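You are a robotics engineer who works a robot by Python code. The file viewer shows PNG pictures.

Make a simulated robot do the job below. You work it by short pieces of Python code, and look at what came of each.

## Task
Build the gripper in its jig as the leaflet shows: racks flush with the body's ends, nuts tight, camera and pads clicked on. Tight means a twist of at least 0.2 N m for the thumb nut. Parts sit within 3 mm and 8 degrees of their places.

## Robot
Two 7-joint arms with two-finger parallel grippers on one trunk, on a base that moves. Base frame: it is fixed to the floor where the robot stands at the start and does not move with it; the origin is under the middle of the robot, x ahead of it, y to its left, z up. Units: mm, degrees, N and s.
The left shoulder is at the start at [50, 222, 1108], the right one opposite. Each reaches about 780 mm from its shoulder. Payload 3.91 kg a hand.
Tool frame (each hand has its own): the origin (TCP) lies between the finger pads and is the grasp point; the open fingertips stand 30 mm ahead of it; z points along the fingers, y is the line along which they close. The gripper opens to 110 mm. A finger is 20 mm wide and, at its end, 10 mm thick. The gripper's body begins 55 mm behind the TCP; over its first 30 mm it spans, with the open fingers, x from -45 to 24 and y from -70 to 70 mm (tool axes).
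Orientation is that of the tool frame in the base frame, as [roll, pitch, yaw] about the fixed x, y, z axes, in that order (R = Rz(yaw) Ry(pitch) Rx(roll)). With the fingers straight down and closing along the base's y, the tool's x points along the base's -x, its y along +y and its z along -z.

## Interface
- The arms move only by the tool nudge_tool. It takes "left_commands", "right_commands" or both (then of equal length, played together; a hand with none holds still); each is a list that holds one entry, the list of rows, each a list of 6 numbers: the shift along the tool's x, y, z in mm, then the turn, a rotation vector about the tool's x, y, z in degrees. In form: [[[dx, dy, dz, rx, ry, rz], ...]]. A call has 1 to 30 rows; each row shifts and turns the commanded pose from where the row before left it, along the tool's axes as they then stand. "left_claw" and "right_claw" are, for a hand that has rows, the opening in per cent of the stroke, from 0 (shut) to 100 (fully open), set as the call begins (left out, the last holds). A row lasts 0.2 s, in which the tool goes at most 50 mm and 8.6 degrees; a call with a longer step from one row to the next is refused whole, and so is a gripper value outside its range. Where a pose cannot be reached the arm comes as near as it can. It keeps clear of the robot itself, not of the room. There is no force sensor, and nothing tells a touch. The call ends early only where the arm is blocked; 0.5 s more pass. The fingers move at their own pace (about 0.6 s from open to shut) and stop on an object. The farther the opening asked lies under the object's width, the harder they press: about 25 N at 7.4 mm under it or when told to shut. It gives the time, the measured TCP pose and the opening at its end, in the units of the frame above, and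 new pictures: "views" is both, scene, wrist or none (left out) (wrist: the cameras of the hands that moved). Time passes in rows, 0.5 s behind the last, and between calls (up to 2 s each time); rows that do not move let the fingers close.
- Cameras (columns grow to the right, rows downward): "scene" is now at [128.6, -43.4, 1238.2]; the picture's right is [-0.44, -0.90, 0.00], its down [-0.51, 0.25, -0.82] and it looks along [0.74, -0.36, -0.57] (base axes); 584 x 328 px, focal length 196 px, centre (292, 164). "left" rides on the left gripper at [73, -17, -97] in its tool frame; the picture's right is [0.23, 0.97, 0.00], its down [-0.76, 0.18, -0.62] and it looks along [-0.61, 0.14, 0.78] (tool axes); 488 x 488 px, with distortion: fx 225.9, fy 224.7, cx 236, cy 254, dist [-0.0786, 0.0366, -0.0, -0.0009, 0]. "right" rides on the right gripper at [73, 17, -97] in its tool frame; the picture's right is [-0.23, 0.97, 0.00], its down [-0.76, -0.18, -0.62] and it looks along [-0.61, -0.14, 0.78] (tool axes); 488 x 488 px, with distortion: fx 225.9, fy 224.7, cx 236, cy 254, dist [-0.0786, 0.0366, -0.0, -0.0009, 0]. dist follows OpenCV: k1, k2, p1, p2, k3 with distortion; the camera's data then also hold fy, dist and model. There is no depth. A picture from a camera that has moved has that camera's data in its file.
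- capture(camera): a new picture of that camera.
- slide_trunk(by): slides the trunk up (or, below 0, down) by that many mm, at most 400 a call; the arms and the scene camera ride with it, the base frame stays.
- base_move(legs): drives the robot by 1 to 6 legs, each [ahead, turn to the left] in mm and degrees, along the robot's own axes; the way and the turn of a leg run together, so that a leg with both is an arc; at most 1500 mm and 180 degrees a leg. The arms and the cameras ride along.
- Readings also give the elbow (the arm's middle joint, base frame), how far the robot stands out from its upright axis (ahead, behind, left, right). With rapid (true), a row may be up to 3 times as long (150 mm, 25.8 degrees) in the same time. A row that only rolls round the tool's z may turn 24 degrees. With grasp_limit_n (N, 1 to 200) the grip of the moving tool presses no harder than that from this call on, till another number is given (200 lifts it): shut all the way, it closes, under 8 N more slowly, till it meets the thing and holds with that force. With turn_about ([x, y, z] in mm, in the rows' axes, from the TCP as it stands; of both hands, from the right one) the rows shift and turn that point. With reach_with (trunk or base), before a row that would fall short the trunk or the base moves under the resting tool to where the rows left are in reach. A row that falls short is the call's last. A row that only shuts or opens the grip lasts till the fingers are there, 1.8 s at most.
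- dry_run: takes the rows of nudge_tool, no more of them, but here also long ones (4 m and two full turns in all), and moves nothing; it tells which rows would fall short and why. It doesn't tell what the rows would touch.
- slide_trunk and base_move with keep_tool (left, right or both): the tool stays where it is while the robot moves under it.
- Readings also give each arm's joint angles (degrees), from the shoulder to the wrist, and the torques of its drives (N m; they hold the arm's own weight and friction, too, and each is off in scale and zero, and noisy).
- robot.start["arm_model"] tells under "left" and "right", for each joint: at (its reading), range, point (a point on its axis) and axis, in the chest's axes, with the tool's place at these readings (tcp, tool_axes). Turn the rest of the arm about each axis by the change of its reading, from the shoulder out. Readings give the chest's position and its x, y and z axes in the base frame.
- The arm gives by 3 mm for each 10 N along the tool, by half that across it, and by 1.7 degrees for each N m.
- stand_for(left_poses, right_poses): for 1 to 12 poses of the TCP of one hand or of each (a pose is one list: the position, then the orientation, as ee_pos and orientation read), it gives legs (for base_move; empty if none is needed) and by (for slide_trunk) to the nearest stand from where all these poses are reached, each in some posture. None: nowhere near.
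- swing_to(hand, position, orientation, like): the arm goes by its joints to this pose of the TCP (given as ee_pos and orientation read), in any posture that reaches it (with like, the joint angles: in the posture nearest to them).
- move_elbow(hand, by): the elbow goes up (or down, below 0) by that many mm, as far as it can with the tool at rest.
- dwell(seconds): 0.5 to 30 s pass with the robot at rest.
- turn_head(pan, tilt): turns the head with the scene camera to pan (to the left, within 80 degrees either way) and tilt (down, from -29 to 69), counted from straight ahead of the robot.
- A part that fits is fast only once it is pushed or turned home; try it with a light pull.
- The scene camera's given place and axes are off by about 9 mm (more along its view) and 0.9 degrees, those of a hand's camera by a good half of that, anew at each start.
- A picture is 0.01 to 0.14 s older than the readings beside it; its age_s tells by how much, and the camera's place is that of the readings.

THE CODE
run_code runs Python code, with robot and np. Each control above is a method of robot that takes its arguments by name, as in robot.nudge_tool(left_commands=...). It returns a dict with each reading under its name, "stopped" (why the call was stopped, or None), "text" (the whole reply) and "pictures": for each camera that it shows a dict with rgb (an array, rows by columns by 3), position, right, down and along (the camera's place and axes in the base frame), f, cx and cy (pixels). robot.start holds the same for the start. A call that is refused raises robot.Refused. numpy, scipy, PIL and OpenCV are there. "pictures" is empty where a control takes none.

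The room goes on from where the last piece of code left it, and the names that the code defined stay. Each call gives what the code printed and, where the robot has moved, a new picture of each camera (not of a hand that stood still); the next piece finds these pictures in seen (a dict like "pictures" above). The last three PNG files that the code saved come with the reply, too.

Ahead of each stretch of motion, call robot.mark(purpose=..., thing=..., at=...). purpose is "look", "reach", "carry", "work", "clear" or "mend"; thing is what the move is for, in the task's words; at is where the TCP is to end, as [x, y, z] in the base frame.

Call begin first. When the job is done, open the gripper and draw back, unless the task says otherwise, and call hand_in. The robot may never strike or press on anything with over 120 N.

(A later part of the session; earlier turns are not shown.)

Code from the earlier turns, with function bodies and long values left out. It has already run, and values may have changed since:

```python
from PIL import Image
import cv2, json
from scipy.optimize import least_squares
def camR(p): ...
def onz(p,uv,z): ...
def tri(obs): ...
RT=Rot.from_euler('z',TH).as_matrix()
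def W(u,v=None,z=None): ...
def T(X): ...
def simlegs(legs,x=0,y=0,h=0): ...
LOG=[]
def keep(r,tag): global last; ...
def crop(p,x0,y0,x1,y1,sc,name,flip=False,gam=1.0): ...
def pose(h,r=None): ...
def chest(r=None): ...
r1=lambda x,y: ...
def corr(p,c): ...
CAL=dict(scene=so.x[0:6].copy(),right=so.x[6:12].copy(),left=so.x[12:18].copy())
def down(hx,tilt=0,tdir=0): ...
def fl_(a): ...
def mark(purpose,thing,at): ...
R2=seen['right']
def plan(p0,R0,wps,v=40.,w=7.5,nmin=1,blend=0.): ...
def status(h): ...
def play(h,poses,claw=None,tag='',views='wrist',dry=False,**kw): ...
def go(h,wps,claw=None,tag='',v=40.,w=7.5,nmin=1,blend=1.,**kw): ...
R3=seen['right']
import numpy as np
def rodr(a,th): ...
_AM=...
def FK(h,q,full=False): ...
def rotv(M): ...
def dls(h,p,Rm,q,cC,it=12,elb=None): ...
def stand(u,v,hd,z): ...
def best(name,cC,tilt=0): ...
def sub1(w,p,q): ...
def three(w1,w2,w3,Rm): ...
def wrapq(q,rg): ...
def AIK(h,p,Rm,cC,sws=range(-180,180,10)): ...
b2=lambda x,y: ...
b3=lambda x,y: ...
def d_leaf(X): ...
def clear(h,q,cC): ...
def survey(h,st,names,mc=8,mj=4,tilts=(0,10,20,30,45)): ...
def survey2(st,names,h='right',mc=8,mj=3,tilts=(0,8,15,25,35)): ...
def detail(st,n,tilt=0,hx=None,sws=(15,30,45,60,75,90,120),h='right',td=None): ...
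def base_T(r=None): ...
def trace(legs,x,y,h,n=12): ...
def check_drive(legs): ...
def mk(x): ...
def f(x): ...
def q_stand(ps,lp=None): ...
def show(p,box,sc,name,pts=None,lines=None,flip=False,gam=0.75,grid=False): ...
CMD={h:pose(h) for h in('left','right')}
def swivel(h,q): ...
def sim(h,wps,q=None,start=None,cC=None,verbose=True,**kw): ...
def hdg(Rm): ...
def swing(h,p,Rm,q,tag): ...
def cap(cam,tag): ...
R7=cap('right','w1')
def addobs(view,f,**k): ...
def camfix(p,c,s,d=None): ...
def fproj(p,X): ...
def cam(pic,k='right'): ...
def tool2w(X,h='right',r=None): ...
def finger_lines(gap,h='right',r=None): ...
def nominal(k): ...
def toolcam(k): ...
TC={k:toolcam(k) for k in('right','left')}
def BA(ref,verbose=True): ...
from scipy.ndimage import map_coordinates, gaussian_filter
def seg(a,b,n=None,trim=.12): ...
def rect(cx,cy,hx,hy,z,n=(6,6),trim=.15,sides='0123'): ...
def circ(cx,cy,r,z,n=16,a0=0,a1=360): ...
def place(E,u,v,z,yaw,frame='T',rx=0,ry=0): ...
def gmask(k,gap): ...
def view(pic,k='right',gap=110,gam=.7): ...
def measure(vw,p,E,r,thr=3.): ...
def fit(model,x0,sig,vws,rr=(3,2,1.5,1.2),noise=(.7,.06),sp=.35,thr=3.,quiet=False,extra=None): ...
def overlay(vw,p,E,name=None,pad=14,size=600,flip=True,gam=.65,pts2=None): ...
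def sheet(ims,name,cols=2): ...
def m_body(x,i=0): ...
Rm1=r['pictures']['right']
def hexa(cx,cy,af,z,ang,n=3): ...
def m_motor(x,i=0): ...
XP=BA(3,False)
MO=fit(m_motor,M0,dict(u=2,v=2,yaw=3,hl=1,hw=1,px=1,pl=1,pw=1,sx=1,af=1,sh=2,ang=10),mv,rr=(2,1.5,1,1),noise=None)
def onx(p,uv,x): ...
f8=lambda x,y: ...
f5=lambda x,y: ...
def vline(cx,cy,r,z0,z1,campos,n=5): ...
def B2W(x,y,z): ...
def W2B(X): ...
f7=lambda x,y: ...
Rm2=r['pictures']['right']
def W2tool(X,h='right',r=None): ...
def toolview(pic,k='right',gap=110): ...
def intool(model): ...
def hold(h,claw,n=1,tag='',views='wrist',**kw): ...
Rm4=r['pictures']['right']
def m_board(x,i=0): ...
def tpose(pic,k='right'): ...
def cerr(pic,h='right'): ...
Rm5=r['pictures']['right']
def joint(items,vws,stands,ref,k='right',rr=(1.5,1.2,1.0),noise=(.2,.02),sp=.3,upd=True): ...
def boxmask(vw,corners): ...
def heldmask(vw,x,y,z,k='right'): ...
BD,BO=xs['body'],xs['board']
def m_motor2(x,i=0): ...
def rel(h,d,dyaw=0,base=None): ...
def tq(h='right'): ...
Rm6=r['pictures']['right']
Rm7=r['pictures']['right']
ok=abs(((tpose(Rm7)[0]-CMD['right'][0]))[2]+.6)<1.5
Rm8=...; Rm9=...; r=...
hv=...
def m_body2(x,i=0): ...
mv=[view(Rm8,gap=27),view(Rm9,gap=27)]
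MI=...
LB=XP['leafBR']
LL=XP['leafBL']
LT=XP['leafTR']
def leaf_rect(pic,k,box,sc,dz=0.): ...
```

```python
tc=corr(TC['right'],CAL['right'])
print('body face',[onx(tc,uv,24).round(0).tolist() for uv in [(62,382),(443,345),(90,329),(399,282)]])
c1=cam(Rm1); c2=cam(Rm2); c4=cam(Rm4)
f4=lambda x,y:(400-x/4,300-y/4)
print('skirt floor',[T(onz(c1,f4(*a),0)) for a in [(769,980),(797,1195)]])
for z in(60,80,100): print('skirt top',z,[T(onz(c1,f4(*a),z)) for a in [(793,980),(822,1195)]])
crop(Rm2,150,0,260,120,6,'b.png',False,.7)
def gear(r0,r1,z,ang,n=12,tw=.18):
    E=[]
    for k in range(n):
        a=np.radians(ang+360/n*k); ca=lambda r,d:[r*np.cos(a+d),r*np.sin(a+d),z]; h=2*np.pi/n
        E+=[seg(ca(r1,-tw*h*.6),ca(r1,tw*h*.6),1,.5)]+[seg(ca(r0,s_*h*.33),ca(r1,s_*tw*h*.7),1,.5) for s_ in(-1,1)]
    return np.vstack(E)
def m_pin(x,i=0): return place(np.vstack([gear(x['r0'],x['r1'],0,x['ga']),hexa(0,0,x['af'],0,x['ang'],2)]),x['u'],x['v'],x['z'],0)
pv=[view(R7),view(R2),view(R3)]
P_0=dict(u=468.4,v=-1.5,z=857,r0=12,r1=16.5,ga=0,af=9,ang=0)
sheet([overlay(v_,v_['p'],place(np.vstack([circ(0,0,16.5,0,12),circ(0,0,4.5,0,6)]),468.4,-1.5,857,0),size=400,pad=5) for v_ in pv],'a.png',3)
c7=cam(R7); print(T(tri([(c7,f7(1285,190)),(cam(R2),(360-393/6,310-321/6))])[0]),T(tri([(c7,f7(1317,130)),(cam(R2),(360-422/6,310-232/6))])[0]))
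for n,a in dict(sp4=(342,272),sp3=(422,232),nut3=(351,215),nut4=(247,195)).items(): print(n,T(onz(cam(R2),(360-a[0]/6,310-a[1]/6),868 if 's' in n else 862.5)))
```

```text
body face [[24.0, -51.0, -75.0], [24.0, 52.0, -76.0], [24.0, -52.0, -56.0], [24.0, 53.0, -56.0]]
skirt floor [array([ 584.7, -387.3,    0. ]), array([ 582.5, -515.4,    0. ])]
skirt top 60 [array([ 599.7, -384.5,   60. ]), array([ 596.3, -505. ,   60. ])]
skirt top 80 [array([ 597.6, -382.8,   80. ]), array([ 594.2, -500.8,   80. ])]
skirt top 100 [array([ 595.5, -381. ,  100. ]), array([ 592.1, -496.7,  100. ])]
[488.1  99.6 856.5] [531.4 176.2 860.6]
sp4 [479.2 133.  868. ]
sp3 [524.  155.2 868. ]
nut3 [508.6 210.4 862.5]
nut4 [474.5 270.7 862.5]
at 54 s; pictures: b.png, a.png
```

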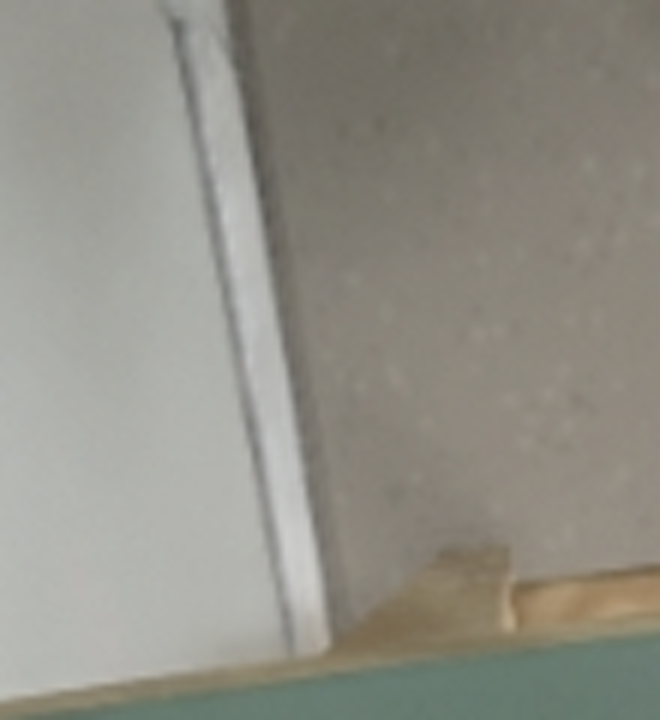

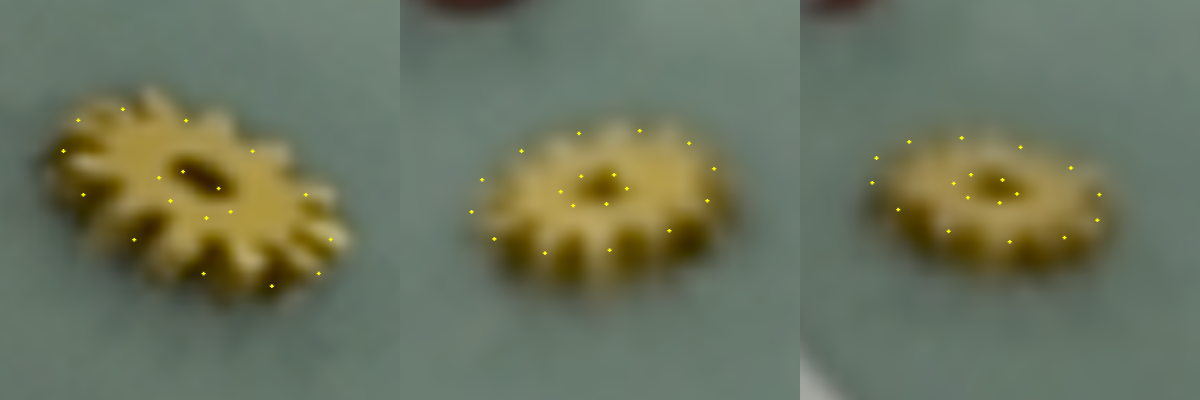

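```python
WALL=596
HAND=np.array([[x,y,z] for x in(-45,24) for y in(-54,0,54) for z in(-55,-85)]+[[x,y,z] for x in(-48,40) for y in(-60,0,60) for z in(-120,)]+[[x,y,z] for x in(97,) for y in(-10,45) for z in(-82,-130)]+[[0,y,z] for y in(-35,35) for z in (30,0,-30)],float)
def d_leaf(X):
    a=np.array([229,852.]); b=np.array([376,1114.]); P2=X[:,[0,2]]; t=np.clip((P2-a)@(b-a)/((b-a)@(b-a)),0,1)
    d=np.linalg.norm(P2-(a+t[:,None]*(b-a)),axis=1); dv=np.maximum(0,np.maximum(-128-X[:,1],X[:,1]-290))
    d1=np.hypot(d,dv)-4
    a=np.array([415,852.]); b=np.array([335,1040.]); t=np.clip((P2-a)@(b-a)/((b-a)@(b-a)),0,1)
    d=np.linalg.norm(P2-(a+t[:,None]*(b-a)),axis=1); dv=np.maximum(0,np.maximum(-55-X[:,1],X[:,1]-215))
    return np.minimum(d1,np.hypot(d,dv))
def clear(h,q,cC):
    c,C=cC; a,B,pts_,_=FK(h,q,True); P_=T(pts_@C.T+c); s=np.linspace(0,1,10)[:,None]
    up=P_[1]+s*(P_[3]-P_[1]); fo=P_[3]+s*(P_[5]-P_[3]); H=HAND*([1,1,1] if h=='right' else [1,-1,1]); ha=T((H@B.T+a)@C.T+c); wr=P_[5]+s*.4*(T(C@a+c)-P_[5])
    X=np.vstack([up,fo,wr]); rad=np.r_[[55]*10,[48]*10,[48]*10]
    over=(X[:,0]>-40)&(X[:,1]>-370)
    arm=min((d_leaf(X)-rad).min(),(WALL-X[:,0]-rad).min(),(X[over,2]-rad[over]-900).min() if over.any() else 999)
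    return arm,min(d_leaf(ha).min(),(WALL-ha[:,0]).min()),P_[3]
b0=base_T(); print(b0)
mk=lambda x:[[0,45],[x[0],20],[0,-55],[x[1],131-b0[2]-10]]
x_=least_squares(lambda x:np.array(simlegs(mk(x),b0[0],b0[1],np.radians(b0[2])))[:2]-[115,-615],[-70,55]).x
legs=[fl_(l) for l in mk(x_)]; print(legs); tr=check_drive(legs)
mark('reach','pinion',W(468,-2,880))
def drive(legs,tag,**kw):
    c0,C0=chest(); r=keep(robot.base_move(legs=legs,**kw),tag); c1,C1=chest()
    for h in CMD: CMD[h]=pose(h)
    print(r['stopped'],np.round(base_T(),1)); return r
r=drive(legs,'base4')
```

```text
(np.float64(74.80696153635894), np.float64(-660.9727063243215), np.float64(122.31239538796055))
[[0.0, 45.0], [-85.14890287834133, 20.0], [0.0, -55.0], [66.8492970947167, -1.3123953879605494]]
end [ 115. -615.  131.] wheel/knee-legs 109 hips-top 149 arms 46 maxu 159.43103966568793
None [ 111.3 -610.5  131.3]
at 60 s; pictures: scene, right, left
```

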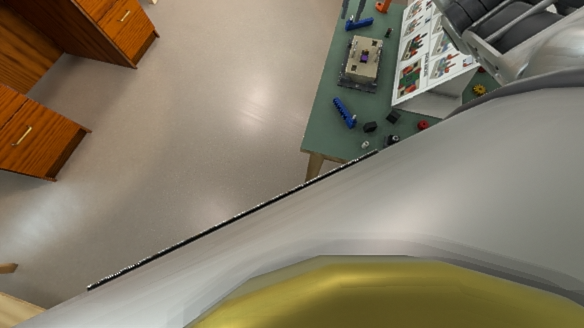

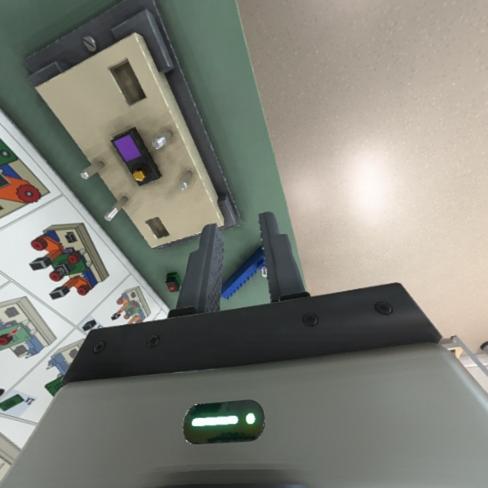

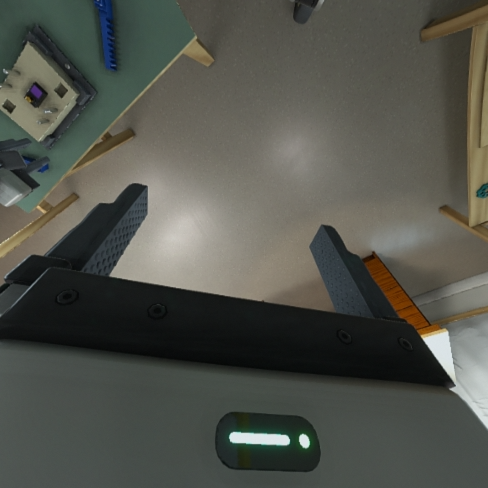

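```python
Rb=seen['right']; CMD['right']=tpose(Rb); print(T(CMD['right'][0]),hdg(CMD['right'][1]))
vb=view(Rb,gap=27); b_=fit(m_body2,BD,dict(u=3,v=3,z=1,yaw=.5),[vb],rr=(4,3,2,1),noise=None)
MI2=fit(m_motor,MI,dict(u=1,v=1,z=1,yaw=1,ang=8),[vb],rr=(3,2,1),noise=None)
def dls(h,p,Rm,q,cC,it=12,push=0.):
    c,C=cC; q=np.array(q,float); rg=_AM[h]['rg']; pl=C.T@(p-c); Rl=C.T@Rm
    for k_ in range(it):
        a,B,pts_,axs=FK(h,q,True); e=np.r_[pl-a,200*rotv(Rl@B.T)]
        if np.linalg.norm(e)<.05 and k_>0: break
        J=np.vstack([np.cross(axs,a-pts_).T,200*axs.T]); free=np.ones(7,bool); dn=0
        if k_==0 and push:
            g=np.maximum(0,12-(q-rg[:,0]))-np.maximum(0,12-(rg[:,1]-q)); g[3]=0; nv=np.linalg.svd(J)[2][-1]; dn=push*nv*(nv@g)
        for k in range(3):
            Jf=J*free; dq=np.degrees(np.linalg.solve(Jf.T@Jf+25*np.eye(7),Jf.T@e))+dn*free
            bad=((q>=rg[:,1]-.01)&(dq>0))|((q<=rg[:,0]+.01)&(dq<0))
            if not (bad&free).any(): break
            free&=~bad
        dq*=min(1,25/max(1e-9,abs(dq).max())); q=np.clip(q+dq,rg[:,0],rg[:,1])
    a,B=FK(h,q); return q,np.linalg.norm(np.r_[pl-a,200*rotv(Rl@B.T)])
def sim(h,wps,q=None,start=None,cC=None,verbose=0,**kw):
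    q=np.array(last[h+'_joint angles'],float) if q is None else q; cC=cC or chest(); p0,R0=start or CMD[h]
    ps=plan(p0,R0,wps,**{'v':20,'w':4,'blend':1.6,**kw}); ma=mh=1e9; me=0; mj=1e9; mu=0
    for i,(p_,R_) in enumerate(ps):
        q,e=dls(h,p_,R_,q,cC,8,push=1.); a,b,E=clear(h,q,cC); ma=min(ma,a); mh=min(mh,b); me=max(me,e); mu=max(mu,E[0]); rg=_AM[h]['rg']; mj=min(mj,np.minimum(q-rg[:,0],rg[:,1]-q)[[0,1,2,4,5,6]].min())
        if verbose and (i%verbose==0 or i==len(ps)-1): print('  ',T(p_).round().astype(int).tolist(),q.round().astype(int).tolist(),'sw',round(swivel(h,q)),'el',E.round().astype(int).tolist(),'cl',round(a),round(b),'e',round(e,1))
    print(f' sim: arm {ma:.0f} hand {mh:.0f} err {me:.1f} jm {mj:.0f} elbow_u {mu:.0f} sw {swivel(h,q):.0f} q {q.round().astype(int).tolist()}'); return q
wp=[(W(130,-80,985),down(-95,8,100)),(W(230,-185,985),down(-92,18,95)),(W(380,-200,985),down(-90,20,90)),(W(465,-130,985),down(-90,15,90)),(W(468,-20,965),down(-90,3,90)),(W(468,0,930),down(-90))]
q=sim('right',wp,verbose=5)
```

```text
[ 56.4  57.7 976.1] -95.85556464080095
u=125.23(0.09) v=8.93(0.05) z=883.75(0.16) yaw=0.10(0.05)
  n/med [(93, 0.24)] 
u=124.93(0.26) v=-1.59(0.08) z=892.60(0.50) yaw=91.42(0.29) ang=-3.67(4.58)
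  n/med [(64, 0.2)] 
   [61, 49, 977] [55, 42, -35, 66, 54, -103, 54] sw 128 el [261, -153, 1110] cl 43 158 e 0.0
   [108, -38, 982] [34, 58, -27, 103, 61, -103, 71] sw 117 el [361, -182, 1102] cl -4 120 e 0.0
   [166, -118, 985] [4, 83, -13, 129, 68, -84, 87] sw 92 el [452, -215, 1190] cl 46 71 e 0.0
   [238, -182, 985] [14, 117, -47, 144, 61, -49, 99] sw 53 el [460, -259, 1350] cl 75 31 e 18.0
   [335, -195, 985] [50, 133, -91, 144, 60, -40, 70] sw 52 el [513, -383, 1352] cl 28 28 e 13.8
   [422, -166, 985] [41, 139, -93, 132, 76, -25, 47] sw 41 el [496, -394, 1387] cl 36 19 e 0.0
   [466, -88, 977] [41, 126, -86, 107, 107, -38, 17] sw 45 el [503, -339, 1351] cl 38 28 e 0.0
   [468, -5, 939] [39, 104, -77, 76, 112, -57, 8] sw 54 el [486, -256, 1274] cl 40 39 e 0.0
   [468, 0, 930] [39, 102, -77, 73, 112, -58, 8] sw 54 el [482, -249, 1265] cl 40 35 e 0.0
 sim: arm -6 hand 10 err 22.6 jm 6 elbow_u 515 sw 54 q [39, 102, -77, 73, 112, -58, 8]
at 60 s; pictures: none, as the robot has not moved
```

```python
def clear(h,q,cC):
    c,C=cC; a,B,pts_,_=FK(h,q,True); P_=T(pts_@C.T+c); s=np.linspace(0,1,12)[:,None]
    up=P_[1]+s*(P_[3]-P_[1]); fo=P_[3]+s*(P_[5]-P_[3]); H=HAND*([1,1,1] if h=='right' else [1,-1,1]); ha=T((H@B.T+a)@C.T+c); wr=P_[5]+s*.4*(T(C@a+c)-P_[5])
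    X=np.vstack([up,fo,wr]); rad=np.r_[[50]*12,np.linspace(50,42,12),[46]*12]
    over=(X[:,0]>-40)&(X[:,1]>-370)
    arm=min((d_leaf(X)-rad).min(),(WALL-X[:,0]-rad).min(),(X[over,2]-rad[over]-900).min() if over.any() else 999)
    return arm,min(d_leaf(ha).min(),(WALL-ha[:,0]).min()),P_[3]
wp=[(W(130,75,1040),down(-90,25,100)),(W(270,100,1165),down(-95,42,88)),(W(400,90,1185),down(-103,42,76)),(W(475,60,1130),down(-100,35,75)),(W(472,15,1010),down(-92,15,80)),(W(468,5,940),down(-90))]
q=sim('right',wp,verbose=4)
```

```text
[62, 59, 981] [56, 42, -35, 65, 53, -102, 52] sw 128 el [259, -151, 1114] cl 51 160 e 0.0
   [107, 70, 1020] [48, 55, -31, 85, 52, -96, 54] sw 121 el [330, -162, 1121] cl 0 140 e 0.0
   [159, 80, 1066] [41, 68, -25, 95, 53, -89, 54] sw 114 el [389, -177, 1148] cl 1 119 e 0.0
   [218, 91, 1118] [35, 80, -20, 99, 57, -84, 55] sw 106 el [433, -198, 1193] cl 50 93 e 0.0
   [280, 98, 1164] [29, 101, -23, 100, 67, -68, 58] sw 87 el [471, -238, 1280] cl 75 61 e 0.0
   [356, 93, 1178] [35, 113, -37, 98, 75, -60, 55] sw 77 el [486, -277, 1323] cl 60 42 e 0.0
   [427, 79, 1165] [41, 119, -50, 95, 82, -54, 47] sw 71 el [496, -308, 1337] cl 50 31 e 0.0
   [472, 54, 1114] [45, 121, -63, 92, 91, -50, 34] sw 66 el [504, -321, 1333] cl 42 29 e 0.0
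   [473, 27, 1041] [46, 117, -71, 89, 99, -51, 23] sw 62 el [504, -306, 1315] cl 42 31 e 0.0
   [470, 9, 967] [45, 107, -77, 79, 107, -58, 12] sw 58 el [493, -269, 1281] cl 41 35 e 0.0
   [468, 5, 940] [45, 102, -78, 73, 110, -61, 8] sw 57 el [484, -251, 1261] cl 42 39 e 0.0
 sim: arm -6 hand 26 err 0.0 jm 13 elbow_u 504 sw 57 q [45, 102, -78, 73, 110, -61, 8]
at 60 s; pictures: none, as the robot has not moved
```

```python
def with_sw(h,sw,pose_=None,near=None,cC=None):
    near=np.array(last[h+'_joint angles']) if near is None else near
    o=[x for x in AIK(h,*(pose_ or CMD[h]),cC or chest(),[sw])]
    return min(o,key=lambda x:abs(x[1]-near).sum())[1] if o else None
for sw in (110,90,75,60,50): 
    q=with_sw('right',sw); print(sw,q,clear('right',q,chest()))
q1=with_sw('right',62)
over=[(W(150,30,1060),down(-90,10,100)),(W(290,20,1170),down(-95,20,88)),(W(420,15,1180),down(-100,20,76)),(W(470,10,1100),down(-97,12,75)),(W(468,5,940),down(-90))]
around=[(W(130,-70,985),down(-95)),(W(230,-165,985),down(-92)),(W(370,-195,985),down(-90)),(W(465,-130,985),down(-90)),(W(468,-20,965),down(-90)),(W(468,5,940),down(-90))]
for wp in (over,around):
    q=sim('right',wp,q=q1,verbose=5)
    back=wp[-2::-1][:-1]+[(W(150,0,1000),down(-90)),(W(125,9,950),down(-90))]
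    q=sim('right',back,q=q,start=wp[-1],verbose=6)
```

```text
110 [ 66.5  47.  -58.3  61.7  69.3 -94.4  56.6] (np.float64(59.91123221504358), np.float64(162.0403913800687), array([ 267. , -138.9, 1151.5]))
90 [ 81.   50.1 -86.5  61.7  86.4 -84.2  58.8] (np.float64(78.53378166854804), np.float64(162.0764662939812), array([ 272.5, -130.9, 1196.7]))
75 [  92.6   49.1 -108.3   61.7   99.3  -76.4   58.4] (np.float64(106.01101035160244), np.float64(162.10299286632295), array([ 266.7, -128.8, 1230.9]))
60 [ 102.4   45.5 -128.5   61.7  112.7  -68.9   56.2] (np.float64(139.05708447105062), np.float64(162.1271386074471), array([ 252.9, -130.1, 1262.7]))
50 [ 107.4   42.  -140.5   61.7  122.3  -64.3   53.6] (np.float64(144.24548446362428), np.float64(162.1413683673362), array([ 239.7, -132.8, 1281.6]))
   [64, 56, 983] [103, 48, -127, 65, 110, -70, 57] sw 63 el [266, -131, 1264] cl 132 159 e 0.0
   [136, 35, 1047] [122, 67, -131, 89, 96, -74, 60] sw 74 el [369, -161, 1285] cl 116 128 e 0.0
   [212, 26, 1109] [137, 84, -129, 99, 85, -88, 57] sw 92 el [438, -200, 1255] cl 101 92 e 0.0
   [291, 20, 1165] [147, 96, -120, 102, 75, -104, 48] sw 112 el [468, -229, 1212] cl 78 50 e 0.0
   [388, 16, 1178] [147, 104, -108, 96, 65, -113, 34] sw 126 el [481, -250, 1180] cl 65 36 e 0.0
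   [455, 11, 1123] [137, 110, -103, 89, 64, -109, 21] sw 125 el [496, -278, 1163] cl 50 41 e 0.0
   [469, 8, 1029] [133, 113, -113, 82, 69, -98, 15] sw 113 el [501, -293, 1154] cl 44 32 e 0.0
   [468, 5, 940] [135, 111, -132, 73, 76, -86, 9] sw 99 el [495, -281, 1153] cl 42 39 e 0.0
 sim: arm 41 hand 24 err 0.0 jm 2 elbow_u 501 sw 99 q [135, 111, -132, 73, 76, -86, 9]
   [468, 5, 950] [135, 111, -130, 74, 75, -88, 10] sw 101 el [496, -284, 1153] cl 42 43 e 0.0
   [470, 9, 1067] [133, 113, -107, 85, 67, -102, 17] sw 117 el [501, -291, 1158] cl 45 31 e 0.0
   [424, 14, 1167] [132, 106, -96, 93, 67, -110, 30] sw 123 el [495, -269, 1184] cl 51 24 e 0.0
   [315, 19, 1171] [127, 97, -99, 101, 75, -104, 46] sw 112 el [477, -239, 1215] cl 69 34 e 0.0
   [231, 12, 1099] [119, 88, -109, 101, 83, -93, 56] sw 96 el [449, -209, 1237] cl 88 70 e 0.0
   [158, 2, 1008] [107, 73, -116, 92, 93, -79, 59] sw 80 el [390, -166, 1249] cl 76 89 e 0.0
   [125, 9, 950] [98, 65, -118, 85, 96, -70, 59] sw 72 el [347, -146, 1239] cl 72 89 e 0.0
 sim: arm 41 hand 24 err 0.0 jm 5 elbow_u 502 sw 72 q [98, 65, -118, 85, 96, -70, 59]
   [61, 49, 977] [103, 48, -127, 66, 110, -69, 59] sw 62 el [265, -131, 1262] cl 131 158 e 0.0
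   [111, -36, 983] [115, 65, -133, 97, 98, -69, 74] sw 69 el [354, -152, 1274] cl 104 118 e 0.0
   [173, -111, 985] [123, 85, -136, 120, 86, -78, 79] sw 81 el [440, -201, 1238] cl 62 65 e 0.0
   [250, -168, 985] [123, 113, -128, 134, 76, -93, 69] sw 98 el [507, -300, 1163] cl 39 21 e 0.0
   [346, -189, 985] [116, 135, -114, 135, 74, -99, 44] sw 105 el [528, -410, 1136] cl 14 13 e 0.0
   [432, -153, 985] [112, 137, -107, 118, 75, -97, 24] sw 103 el [532, -422, 1146] cl 11 -3 e 0.0
   [467, -73, 975] [116, 124, -111, 96, 76, -92, 16] sw 101 el [526, -355, 1158] cl 20 32 e 0.0
   [468, 5, 940] [122, 107, -128, 73, 83, -81, 10] sw 90 el [499, -278, 1179] cl 42 39 e 0.0
 sim: arm 2 hand -3 err 0.0 jm 9 elbow_u 532 sw 90 q [122, 107, -128, 73, 83, -81, 10]
   [468, -2, 947] [121, 109, -125, 75, 82, -83, 11] sw 92 el [503, -286, 1176] cl 42 42 e 0.0
   [464, -110, 981] [114, 130, -107, 105, 76, -95, 17] sw 103 el [531, -389, 1151] cl 15 27 e 0.0
   [384, -183, 985] [112, 138, -109, 130, 75, -97, 35] sw 103 el [531, -429, 1144] cl 6 7 e 0.0
   [272, -174, 985] [119, 118, -123, 135, 76, -94, 64] sw 99 el [517, -326, 1159] cl 29 3 e 0.0
   [198, -98, 991] [124, 91, -133, 118, 85, -82, 71] sw 85 el [457, -217, 1223] cl 53 46 e 0.0
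   [147, -3, 988] [116, 68, -133, 91, 99, -71, 59] sw 70 el [371, -159, 1269] cl 93 89 e 0.0
   [125, 9, 950] [108, 62, -133, 85, 102, -64, 58] sw 64 el [337, -144, 1262] cl 95 89 e 0.0
 sim: arm 2 hand -2 err 0.0 jm 9 elbow_u 532 sw 64 q [108, 62, -133, 85, 102, -64, 58]
at 60 s; pictures: none, as the robot has not moved
```

```python
mark('reach','pinion',W(468,-2,880))
dz=1262-T(last['right_elbow'])[2]
r=keep(robot.move_elbow(hand='right',by=float(dz)),'elbow'); status('right')
wp=[(W(150,30,1070),down(-90,10,100)),(W(290,20,1180),down(-95,22,88)),(W(420,15,1190),down(-100,22,76)),(W(455,10,1150),down(-98,20,76))]
sim('right',wp)
r=go('right',wp,claw=50/1.1,tag='over1',v=40,blend=1.); Ro=r['pictures']['right']; cerr(Ro); print(swivel('right',last['right_joint angles']))
show(Ro,(100,60,400,320),4,'a.png',flip=True)
```

```text
right t=62.6 T=[ 57.8  56.  978.1] err=[ 1.3 -1.6  2. ] rot=[ 0.1  0.1 -0. ] gap=27.3 elbow=[ 257.2 -136.8 1261.2] q=[101, 46, -126, 62, 111, -70, 56] stop=None
 sim: arm 49 hand 35 err 0.0 jm 2 elbow_u 497 sw 129 q [141, 111, -101, 93, 61, -110, 21]
right t=65.9 T=[ 456.8    6.2 1151.7] err=[ 1.8 -3.8  1.7] rot=[0.1 0.1 0. ] gap=50.2 elbow=[ 508.  -293.3 1178.3] q=[125, 111, -90, 93, 67, -105, 24] stop=None
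  true-cmd [2.88, -1.97, 2.07] [0.14, 0.2, 0.1]
121.81619430001452
at 66 s; pictures: scene, right, left, a.png
```

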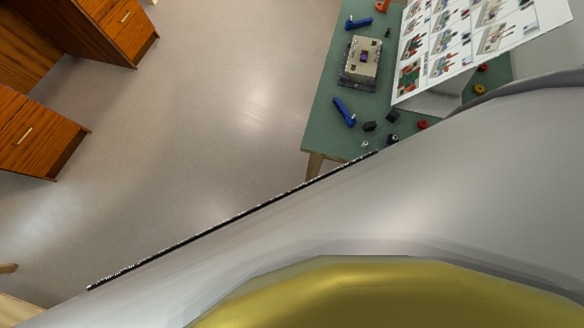

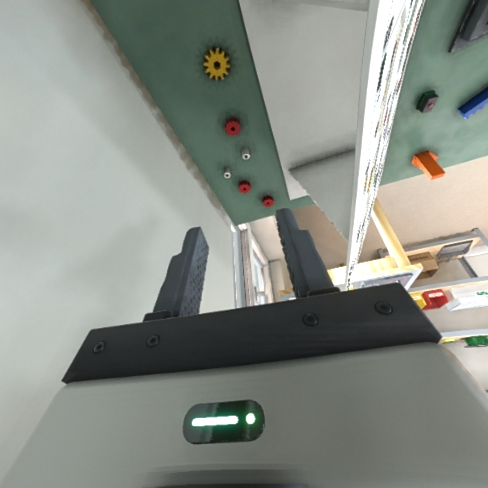

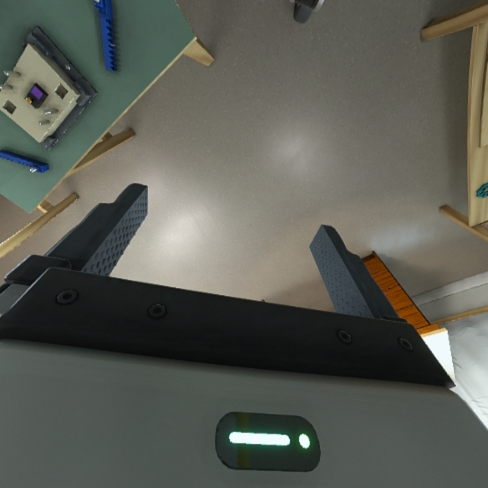

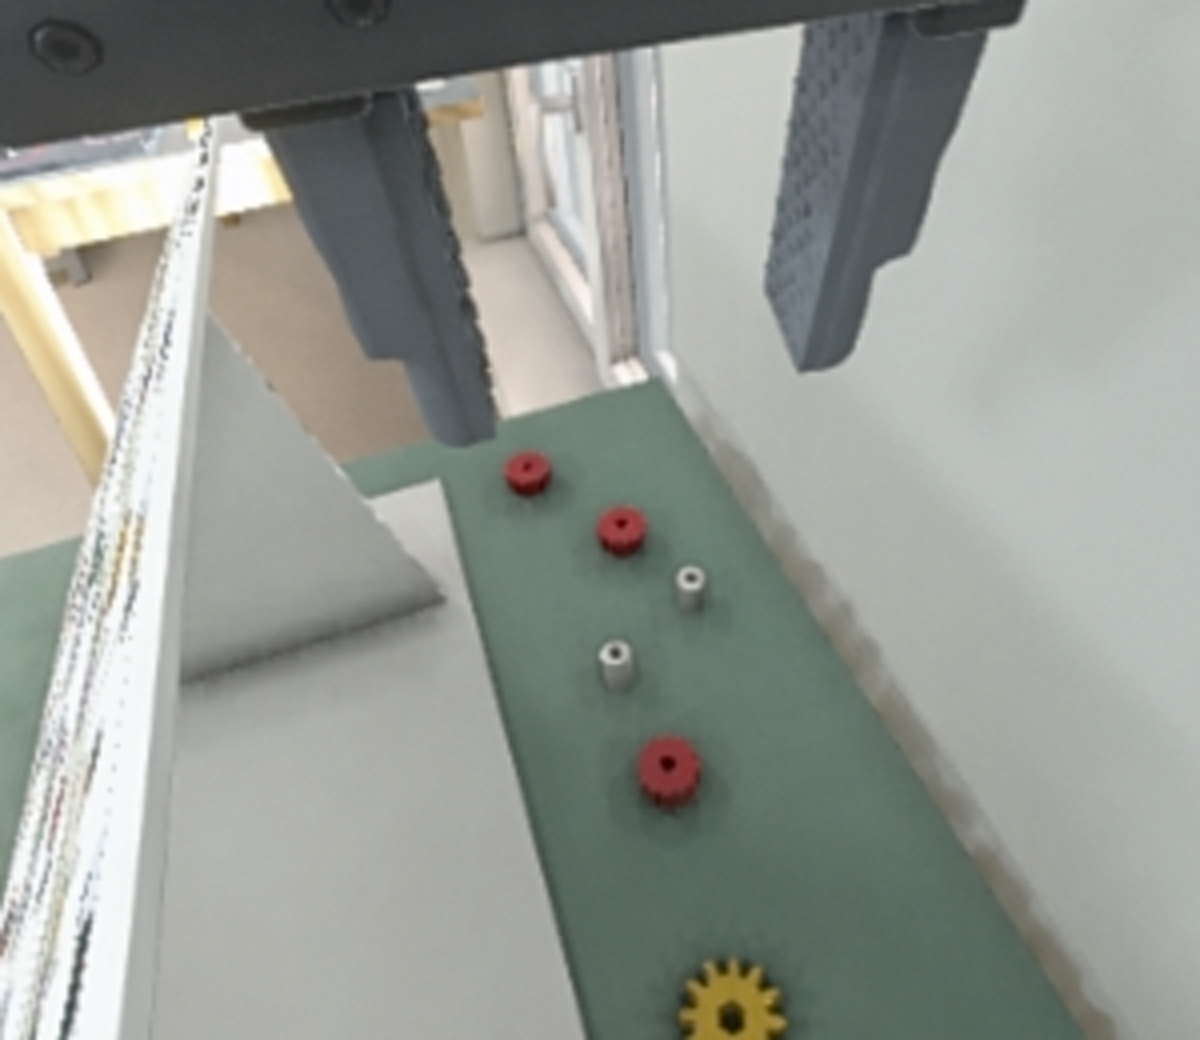

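```python
co=cam(Ro); fo=lambda x,y:(400-x/4,320-y/4); c2=cam(R2); f2=lambda x,y:(360-x/6,310-y/6)
POS={}
for n,a,b in [('pinion',(731,1017),(446,433)),('nut2',(667,764),(393,321)),('sp4',(616,653),(342,272)),('sp3',(690,578),(422,232)),('nut3',(621,524),(351,215)),('nut4',(527,467),(247,195))]:
    X,e=tri([(co,fo(*a)),(c2,f2(*b))]); POS[n]=T(X); print(n,T(X),e)
def blob(vw,X,rad,score):
    uv=fproj(vw['p'],X); yy,xx=np.mgrid[:488,:488]; w=np.clip(score(vw['raw']['rgb'].astype(float)),0,1)*((xx+.5-uv[0])**2+(yy+.5-uv[1])**2<rad**2)
    return np.array([(w*(xx+.5)).sum(),(w*(yy+.5)).sum()])/w.sum()
def ortho(vw,u,v,z,half,sc,p=None,gam=.7,name=None):
    """top view of the plane z: table u to the right... up = +v"""
    a,b=np.meshgrid(np.arange(-half,half,1/sc)+.5/sc,-(np.arange(-half,half,1/sc)+.5/sc)); X=W(np.stack([u+a,v+b,np.full(a.shape,z)],-1)); uv=fproj(p or vw['p'],X)-.5
    c=cv2.remap((255*(vw['raw']['rgb']/255.)**gam).astype(np.uint8),uv[...,0].astype(np.float32),uv[...,1].astype(np.float32),cv2.INTER_CUBIC)
    n=c.shape[0]; cv2.line(c,(n//2,0),(n//2,12),(255,255,0),1); cv2.line(c,(0,n//2),(12,n//2),(255,255,0),1); cv2.circle(c,(n//2,n//2),1,(0,255,255),-1)
    if name: Image.fromarray(c).save(name)
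    return c
vo=view(Ro,gap=50); pc=POS['pinion']
def toothphase(vw,u,v,z,r,n=12):
    a=np.radians(np.arange(0,360,2.)); out=0
    for rr in r:
        uv=fproj(vw['p'],W(np.c_[u+rr*np.cos(a),v+rr*np.sin(a),np.full(len(a),z)]))-.5; im=vw['im']; s=map_coordinates(im[...,0]+.3*im[...,1]-.6*im[...,2],[uv[:,1],uv[:,0]],order=1); out=out+(s*np.exp(1j*n*a)).mean()
    return np.degrees(np.angle(out))/n,abs(out)
print(toothphase(vo,*pc,[14,15,16]))
ortho(vo,*pc,25,12,name='a.png');
```

```text
pinion [471.    1.6 855.1] [array([-0.1,  0. ]), array([ 0., -0.])]
nut2 [482.9  85.5 862.4] [array([-0.4,  0. ]), array([ 0.3, -0. ])]
sp4 [480.4 139.6 865.2] [array([-0.3,  0. ]), array([ 0.2, -0. ])]
sp3 [527.  165.5 863.8] [array([-0.2,  0. ]), array([ 0.2, -0. ])]
nut3 [508.6 212.6 861.7] [array([-0.3,  0. ]), array([ 0.2, -0. ])]
nut4 [474.2 272.4 862. ] [array([-0.3,  0. ]), array([ 0.2, -0. ])]
(np.float64(3.1040142963837902), np.float64(44.6335408726826))
at 66 s; pictures: a.png
```

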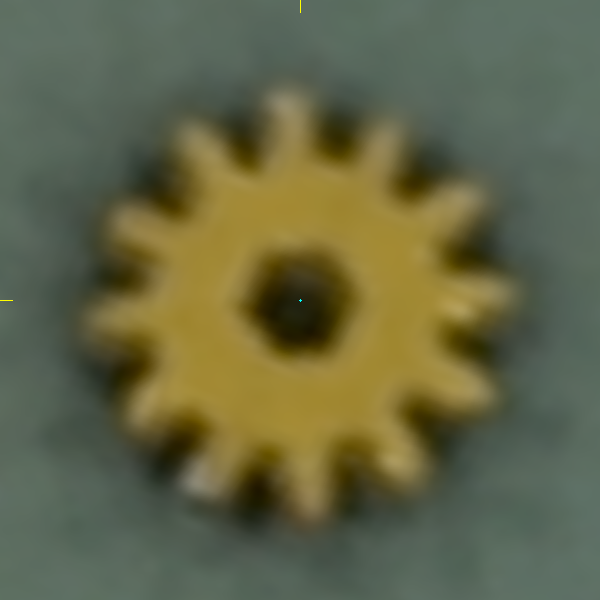

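```python
Rg=down(-101.9)
wp=[(W(468,0,1060),down(-100,10,76)),(W(469,3,960),Rg),(W(469,3,912),Rg)]
sim('right',wp)
r=go('right',wp,claw=50/1.1,tag='pin_pre'); Rp1=r['pictures']['right']; cerr(Rp1)
vp=view(Rp1,gap=50)
def m_pin(x,i=0): return place(np.vstack([gear(x['r0'],x['r1'],0,x['ga'],tw=x['tw']),hexa(0,0,x['af'],0,x['ga']+x['da'],2)]),x['u'],x['v'],x['z'],0)
PI=fit(m_pin,dict(u=471,v=1.6,z=856,r0=13,r1=18,ga=3.1,af=8.8,da=0,tw=.2),dict(u=1,v=1,z=1.5,r1=1,r0=1,ga=2,af=.5,da=5,tw=.05),[vp,vo,view(R7),view(R2)],rr=(2,1.5,1,1),noise=(.4,.03))
sheet([overlay(vp,fit.cams[0],m_pin(PI),pad=10),ortho(vp,PI['u'],PI['v'],PI['z'],25,12,fit.cams[0])],'a.png')
```

```text
sim: arm 34 hand 20 err 0.0 jm 11 elbow_u 512 sw 84 q [123, 106, -136, 70, 86, -75, 22]
right t=67.7 T=[472.7  -1.5 914.8] err=[ 3.7 -4.5  2.8] rot=[-0.  -0.1 -0.2] gap=50.2 elbow=[ 502.9 -276.  1172.7] q=[124, 107, -134, 71, 84, -76, 22] stop=None
  true-cmd [1.52, -1.45, 0.54] [0.11, -0.01, -0.24]
u=470.84(0.28) v=1.21(0.38) z=856.18(0.50) r0=13.31(0.64) r1=17.15(0.10) ga=3.35(0.26) af=8.12(0.17) da=0.30(3.71) tw=0.21(0.04)
  n/med [(22, 0.32), (48, 0.12), (47, 0.15), (42, 0.2)] ('dcam', [[0.0, 0.1, 0.0], [-0.0, 0.2, 0.1], [0.1, -0.6, -0.6], [-0.1, 0.3, 0.5]])
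at 68 s; pictures: scene, right, a.png
```

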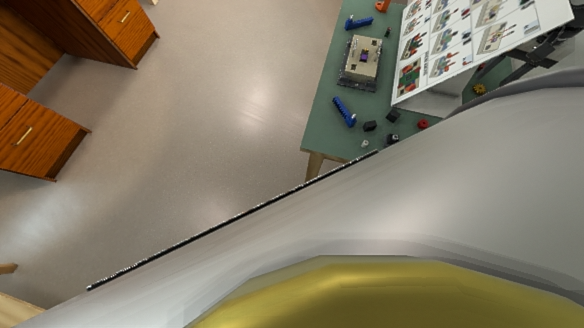

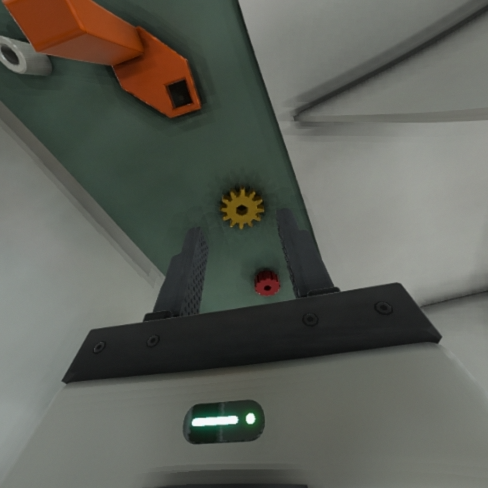

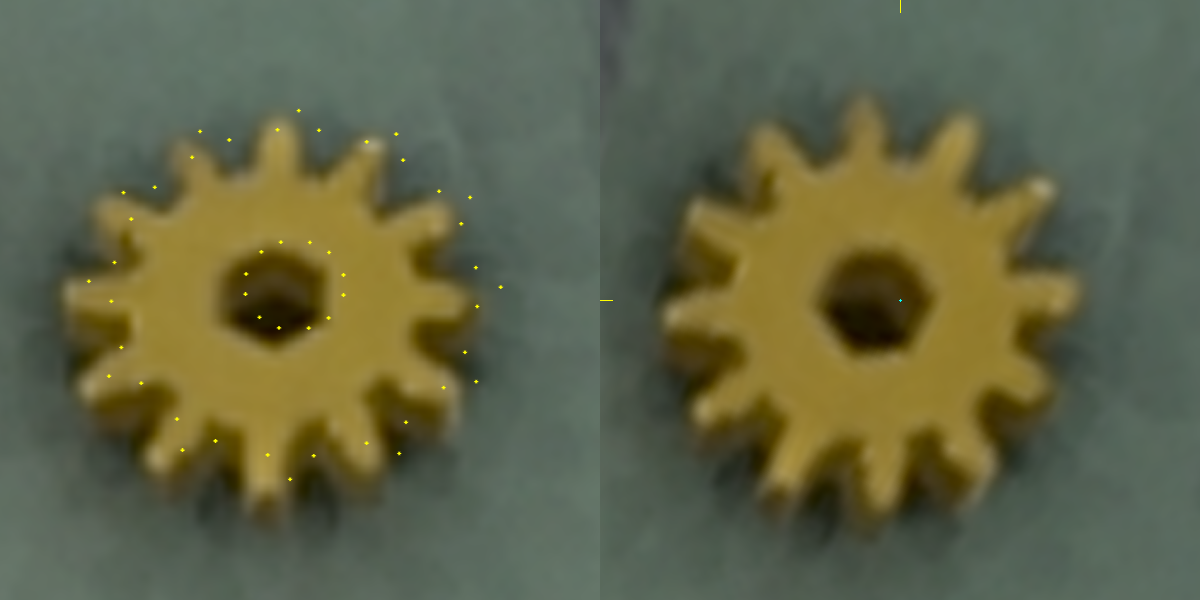

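```python
Rp2=cap('right','pin_pre2'); print(Rp1['age_s'],Rp2['age_s'],Rp1['position'],Rp2['position'])
for pic in(Rp1,Rp2):
    v_=view(pic,gap=50); x_=fit(m_pin,dict(PI,u=468.7,af=8.6),dict(u=1,v=1,z=1.5,ga=2,af=.5,da=5),[v_],rr=(2,1.5,1,1),noise=None)
    print(T(onz(v_['p'],(267.8,287.8),862.4)),T(onz(v_['p'],(11.5,56),868)),T(onz(v_['p'],(248,50),851)),T(onz(v_['p'],(308,220),851)))
print(T(onz(co,fo(560,960),851)),T(onz(co,fo(441,480),851)))
rows_=[]
for e in LOG:
    if e['cam']=='right':
        p_,R_=pose('right',e['r']); c,C=chest(e['r']); a,B=FK('right',e['r']['right_joint angles']); pc_,Rc_=tpose(e['p'])
        print(e['tag'],'read-cam',(p_-pc_)@RT,'fk-cam',(c+C@a-pc_)@RT, 'fk-read',(c+C@a-p_)@RT)
```

```text
0.047 0.047 [ 816.8 -417.9 1009.3] [ 816.8 -417.9 1009.3]
u=468.86(0.16) v=1.34(0.34) z=855.12(0.72) ga=3.06(0.31) af=8.51(0.17) da=0.28(3.58)
  n/med [(48, 0.26)] 
[480.2  84.8 862.4] [ 532.6 -131.4  868. ] [424.7 -84.7 851. ] [424.1  34.9 851. ]
u=468.84(0.16) v=1.34(0.34) z=855.14(0.72) ga=3.09(0.31) af=8.50(0.17) da=0.96(3.58)
  n/med [(48, 0.26)] 
[480.2  84.8 862.4] [ 532.6 -131.4  868. ] [424.7 -84.7 851. ] [424.1  34.9 851. ]
[422.9  40.2 851. ] [427.1 293.6 851. ]
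start read-cam [ 1.2 -1.3 -1.2] fk-cam [ 0.5 -2.1 -0.2] fk-read [-0.7 -0.8  1. ]
look_body read-cam [ 0.9 -1.5  0.8] fk-cam [ 0.1 -2.   1.7] fk-read [-0.8 -0.5  0.8]
w1 read-cam [ 0.  -1.5  0. ] fk-cam [ 0.9 -2.3  0.2] fk-read [ 0.9 -0.8  0.2]
motor_pre read-cam [ 1.8 -0.8  0.3] fk-cam [ 1.5 -0.8  0.9] fk-read [-0.3  0.1  0.6]
motor_at read-cam [ 0.7 -2.   1.1] fk-cam [ 1.  -0.2  0.3] fk-read [ 0.3  1.9 -0.8]
motor_at2 read-cam [ 0.7 -2.   1.1] fk-cam [ 1.  -0.2  0.3] fk-read [ 0.3  1.9 -0.8]
motor_grip read-cam [ 0.  -2.2 -0.9] fk-cam [ 0.7 -1.1 -0.1] fk-read [0.7 1.1 0.8]
motor_hover read-cam [-0.3 -1.3 -0.8] fk-cam [ 0.5 -1.1 -0.9] fk-read [ 0.8  0.2 -0.1]
motor_in1 read-cam [ 1.1 -0.3 -0.1] fk-cam [ 0.9 -1.4 -1.1] fk-read [-0.2 -1.1 -1. ]
motor_in2 read-cam [ 0.8 -0.5 -0.6] fk-cam [-0.2 -1.6 -1.6] fk-read [-0.9 -1.1 -1. ]
motor_rel read-cam [ 0.8 -0.4 -0.5] fk-cam [ 0.4 -0.9 -1.4] fk-read [-0.4 -0.5 -0.8]
motor_up read-cam [ 0.4 -1.6  1.4] fk-cam [ 0.8 -1.4 -0.8] fk-read [ 0.4  0.2 -2.3]
over1 read-cam [-1.1 -1.9 -0.4] fk-cam [-0.5 -2.1 -1.2] fk-read [ 0.6 -0.2 -0.8]
pin_pre read-cam [ 2.2 -3.1  2.3] fk-cam [ 2.  -1.6  0.9] fk-read [-0.1  1.5 -1.4]
pin_pre2 read-cam [ 2.2 -3.1  2.3] fk-cam [ 2.  -1.6  0.9] fk-read [-0.1  1.5 -1.4]
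at 68 s; pictures: none, as the robot has not moved
```

```python
tp=T(tpose(Rp2)[0]); d=np.array([468.85,1.34,855.6+25])-tp; print(tp,d)
r=play('right',[rel('right',[d[0],d[1],d[2]*.45]),rel('right',[d[0],d[1],d[2]*.82]),rel('right',d)],claw=44/1.1,tag='pin_at'); Rp3=r['pictures']['right']; cerr(Rp3)
tv=toolview(Rp3,gap=44)
HP=fit(intool(m_pin),dict(x_,u=0,v=0,z=-25,ga=15),dict(u=1,v=1,z=.7,ga=3),[tv],rr=(2,1.5,1),noise=None)
if abs(HP['u'])<2 and abs(HP['v'])<2:
    r=hold('right',0,tag='pin_grip',grasp_limit_n=20); Rp4=r['pictures']['right']; tv=toolview(Rp4,gap=last['right_finger_gap'])
    HP=fit(intool(m_pin),HP,dict(u=1,v=1,z=.7,ga=3),[tv],rr=(2,1.5,1),noise=None)
overlay(tv,tv['p'],intool(m_pin)(HP),'a.png',pad=14);
```

```text
[470.5   1.5 912.5] [ -1.7  -0.2 -31.9]
right t=68.7 T=[469.9   1.9 882.7] err=[ 2.6 -0.9  2.6] rot=[ 0.1 -0.  -0.2] gap=44.2 elbow=[ 492.  -266.  1187.9] q=[123, 103, -145, 68, 92, -67, 21] stop=None
  true-cmd [1.14, -0.44, 2.14] [0.09, 0.02, -0.15]
u=1.50(0.29) v=0.66(0.09) z=-25.25(0.45) ga=15.30(0.30)
  n/med [(47, 0.35)] 
right t=69.2 T=[470.7   0.8 881.4] err=[ 3.4 -2.   1.3] rot=[ 0.1 -0.  -0.2] gap=33.0 elbow=[ 490.9 -265.  1187.4] q=[123, 103, -145, 68, 92, -66, 21] stop=None
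u=0.87(0.33) v=0.57(0.11) z=-25.37(0.52) ga=15.03(0.34)
  n/med [(38, 0.38)]
at 69 s; pictures: scene, right, a.png
```

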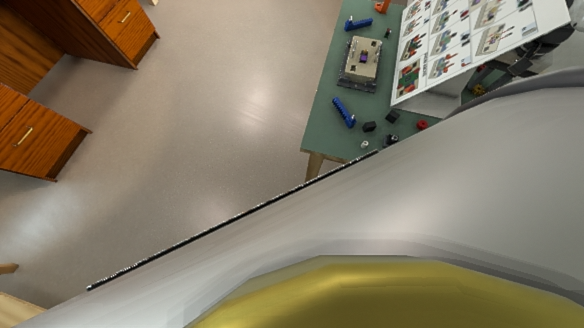

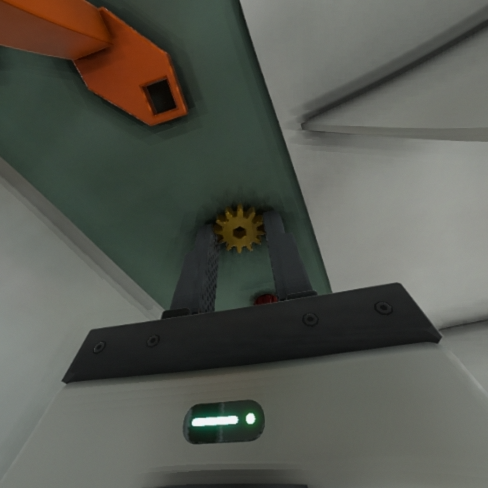

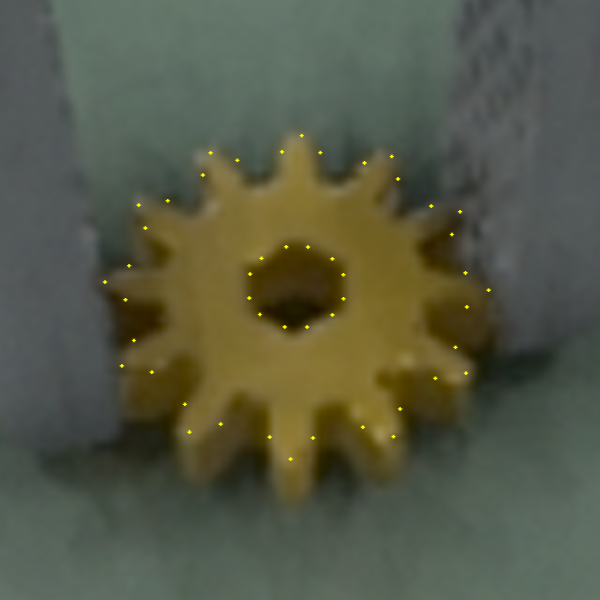

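```python
def register(vw,model=None,x=None,rr=(3,2,1.5,1),quiet=True):
    """shift the view's camera so that the body lies at BD"""
    b=fit(model or m_body2,x or BD,dict(u=2,v=2,z=1.2,yaw=.15),[vw],rr=rr,noise=None,quiet=quiet); x=x or BD
    d=np.array([b[k]-x[k] for k in('u','v','z','yaw')]); q=dict(vw['p']); Rz=rodr(np.array([0,0,1.]),-np.radians(d[3])); o=W(b['u'],b['v'],b['z'])
    q['position']=Rz@(q['position']-o)+W(x['u'],x['v'],x['z'])
    for k in('right','down','along'): q[k]=Rz@q[k]
    out=dict(vw,p=q,d=d); return out
def rtcp(vw,k='right'):
    """TCP pose that goes with a (registered) view"""
    tc_=corr(TC[k],CAL[k]); Rt=camR(vw['p'])@camR(tc_).T; return vw['p']['position']-Rt@tc_['position'],Rt
sv=[register(heldmask(view(Rm8,gap=27),(-22,22),(-11,11),(10,35))),register(view(Rm9,gap=27)),register(view(Rb,gap=27))]
print([v['d'] for v in sv])
def m_shaft(x,i=0): return place(hexa(0,0,x['af'],0,x['ang'],2),x['u'],x['v'],x['z'],0)
SH=fit(m_shaft,dict(u=125.7,v=8.8,z=900,af=8.2,ang=90),dict(u=1,v=1,z=2,af=.5,ang=5),sv,rr=(2,1.5,1),noise=(.15,.005))
def m_label(x,i=0): return place(rect(0,0,x['pw'],x['pl'],0,(5,5)),x['u'],x['v'],x['z'],x['yaw'])
LB_=fit(m_label,dict(u=125.7,v=-10.8,z=891,pw=7.3,pl=8.3,yaw=0),dict(u=1,v=1,z=2,pw=.5,pl=.5,yaw=1),sv,rr=(2,1.5,1),noise=(.15,.005))
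sheet([ortho(v_,SH['u'],SH['v'],SH['z'],10,18) for v_ in sv],'a.png',3)
```

```text
[array([-0.8, -0.3,  0.4, -0. ]), array([-0.7, -0. , -0.7, -0. ]), array([-0.7, -0.2, -0. ,  0.2])]
u=125.74(0.27) v=9.16(0.22) z=901.30(0.64) af=8.32(0.13) ang=89.50(3.07)
  n/med [(12, 0.11), (12, 0.11)] ('dcam', [[0.0, 0.0, 0.0], [0.0, 0.0, 0.0], [-0.0, -0.0, -0.0]])
u=125.78(0.25) v=-11.02(0.16) z=893.33(0.62) pw=7.23(0.07) pl=8.24(0.07) yaw=-0.06(0.56)
  n/med [(20, 0.04), (20, 0.04)] ('dcam', [[0.0, 0.0, 0.0], [0.0, -0.0, -0.0], [-0.0, 0.0, -0.0]])
at 69 s; pictures: a.png
```

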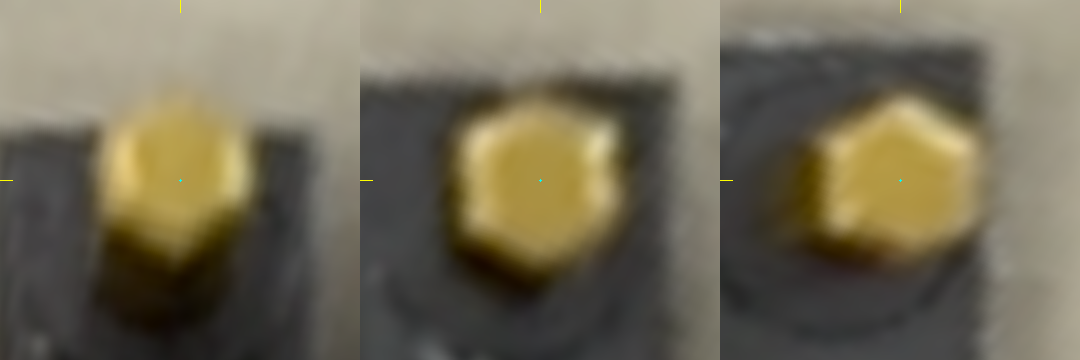

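```python
Rp=down(-75)
def off2w(Rm,x,y): # in-hand offset (z-up hand frame) in table axes
    return (Rm@np.array([x,-y,0]))@RT
o_=off2w(Rp,HP['u'],HP['v']); tgt=np.array([SH['u'],SH['v'],SH['z']+35.4+10])-o_
wp=[rel('right',[0,0,60]),(W(470,5,1090),down(-98,10,76)),(W(420,12,1195),down(-95,22,76)),(W(290,18,1190),down(-88,22,88)),(W(160,12,1070),down(-80,8,100)),(W(tgt+[0,0,35]),Rp),(W(tgt),Rp)]
sim('right',wp)
mark('carry','pinion',W(tgt-[0,0,18]))
r=go('right',wp,tag='pin_hover'); Rp5=r['pictures']['right']; cerr(Rp5)
vh=register(heldmask(view(Rp5,gap=33),(-19,19),(-19,19),(24,37)),quiet=False)
vh2=dict(vh,m=gmask('right',33)); tp=T(rtcp(vh)[0]); print(tp)
x_=fit(m_pin,dict(HP,u=tp[0]+o_[0],v=tp[1]+o_[1],z=tp[2]+HP['z'],ga=0,da=30),dict(u=1,v=1,z=.4,ga=2),[vh2],rr=(2,1.5,1),noise=None)
overlay(vh,vh['p'],m_pin(x_),'a.png',pad=45,size=800,pts2=np.vstack([m_label(LB_),m_shaft(SH)]));
```

```text
sim: arm 32 hand 20 err 0.0 jm 5 elbow_u 514 sw 78 q [88, 65, -105, 83, 91, -73, 44]
right t=73.9 T=[128.3   8.1 948.5] err=[ 3.3 -1.8  1.8] rot=[ 0.1  0.1 -0.3] gap=33.3 elbow=[ 355.5 -150.5 1221.7] q=[88, 66, -105, 84, 91, -73, 45] stop=None
  true-cmd [1.82, -2.36, 0.85] [0.11, 0.16, -0.32]
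u=125.66(0.07) v=8.67(0.07) z=883.39(0.17) yaw=-0.11(0.07)
  n/med [(70, 0.29)] 
[127.    7.9 948.1]
u=127.58(0.07) v=6.63(0.23) z=922.73(0.34) ga=0.56(0.33)
  n/med [(37, 0.27)]
at 74 s; pictures: scene, right, a.png
```

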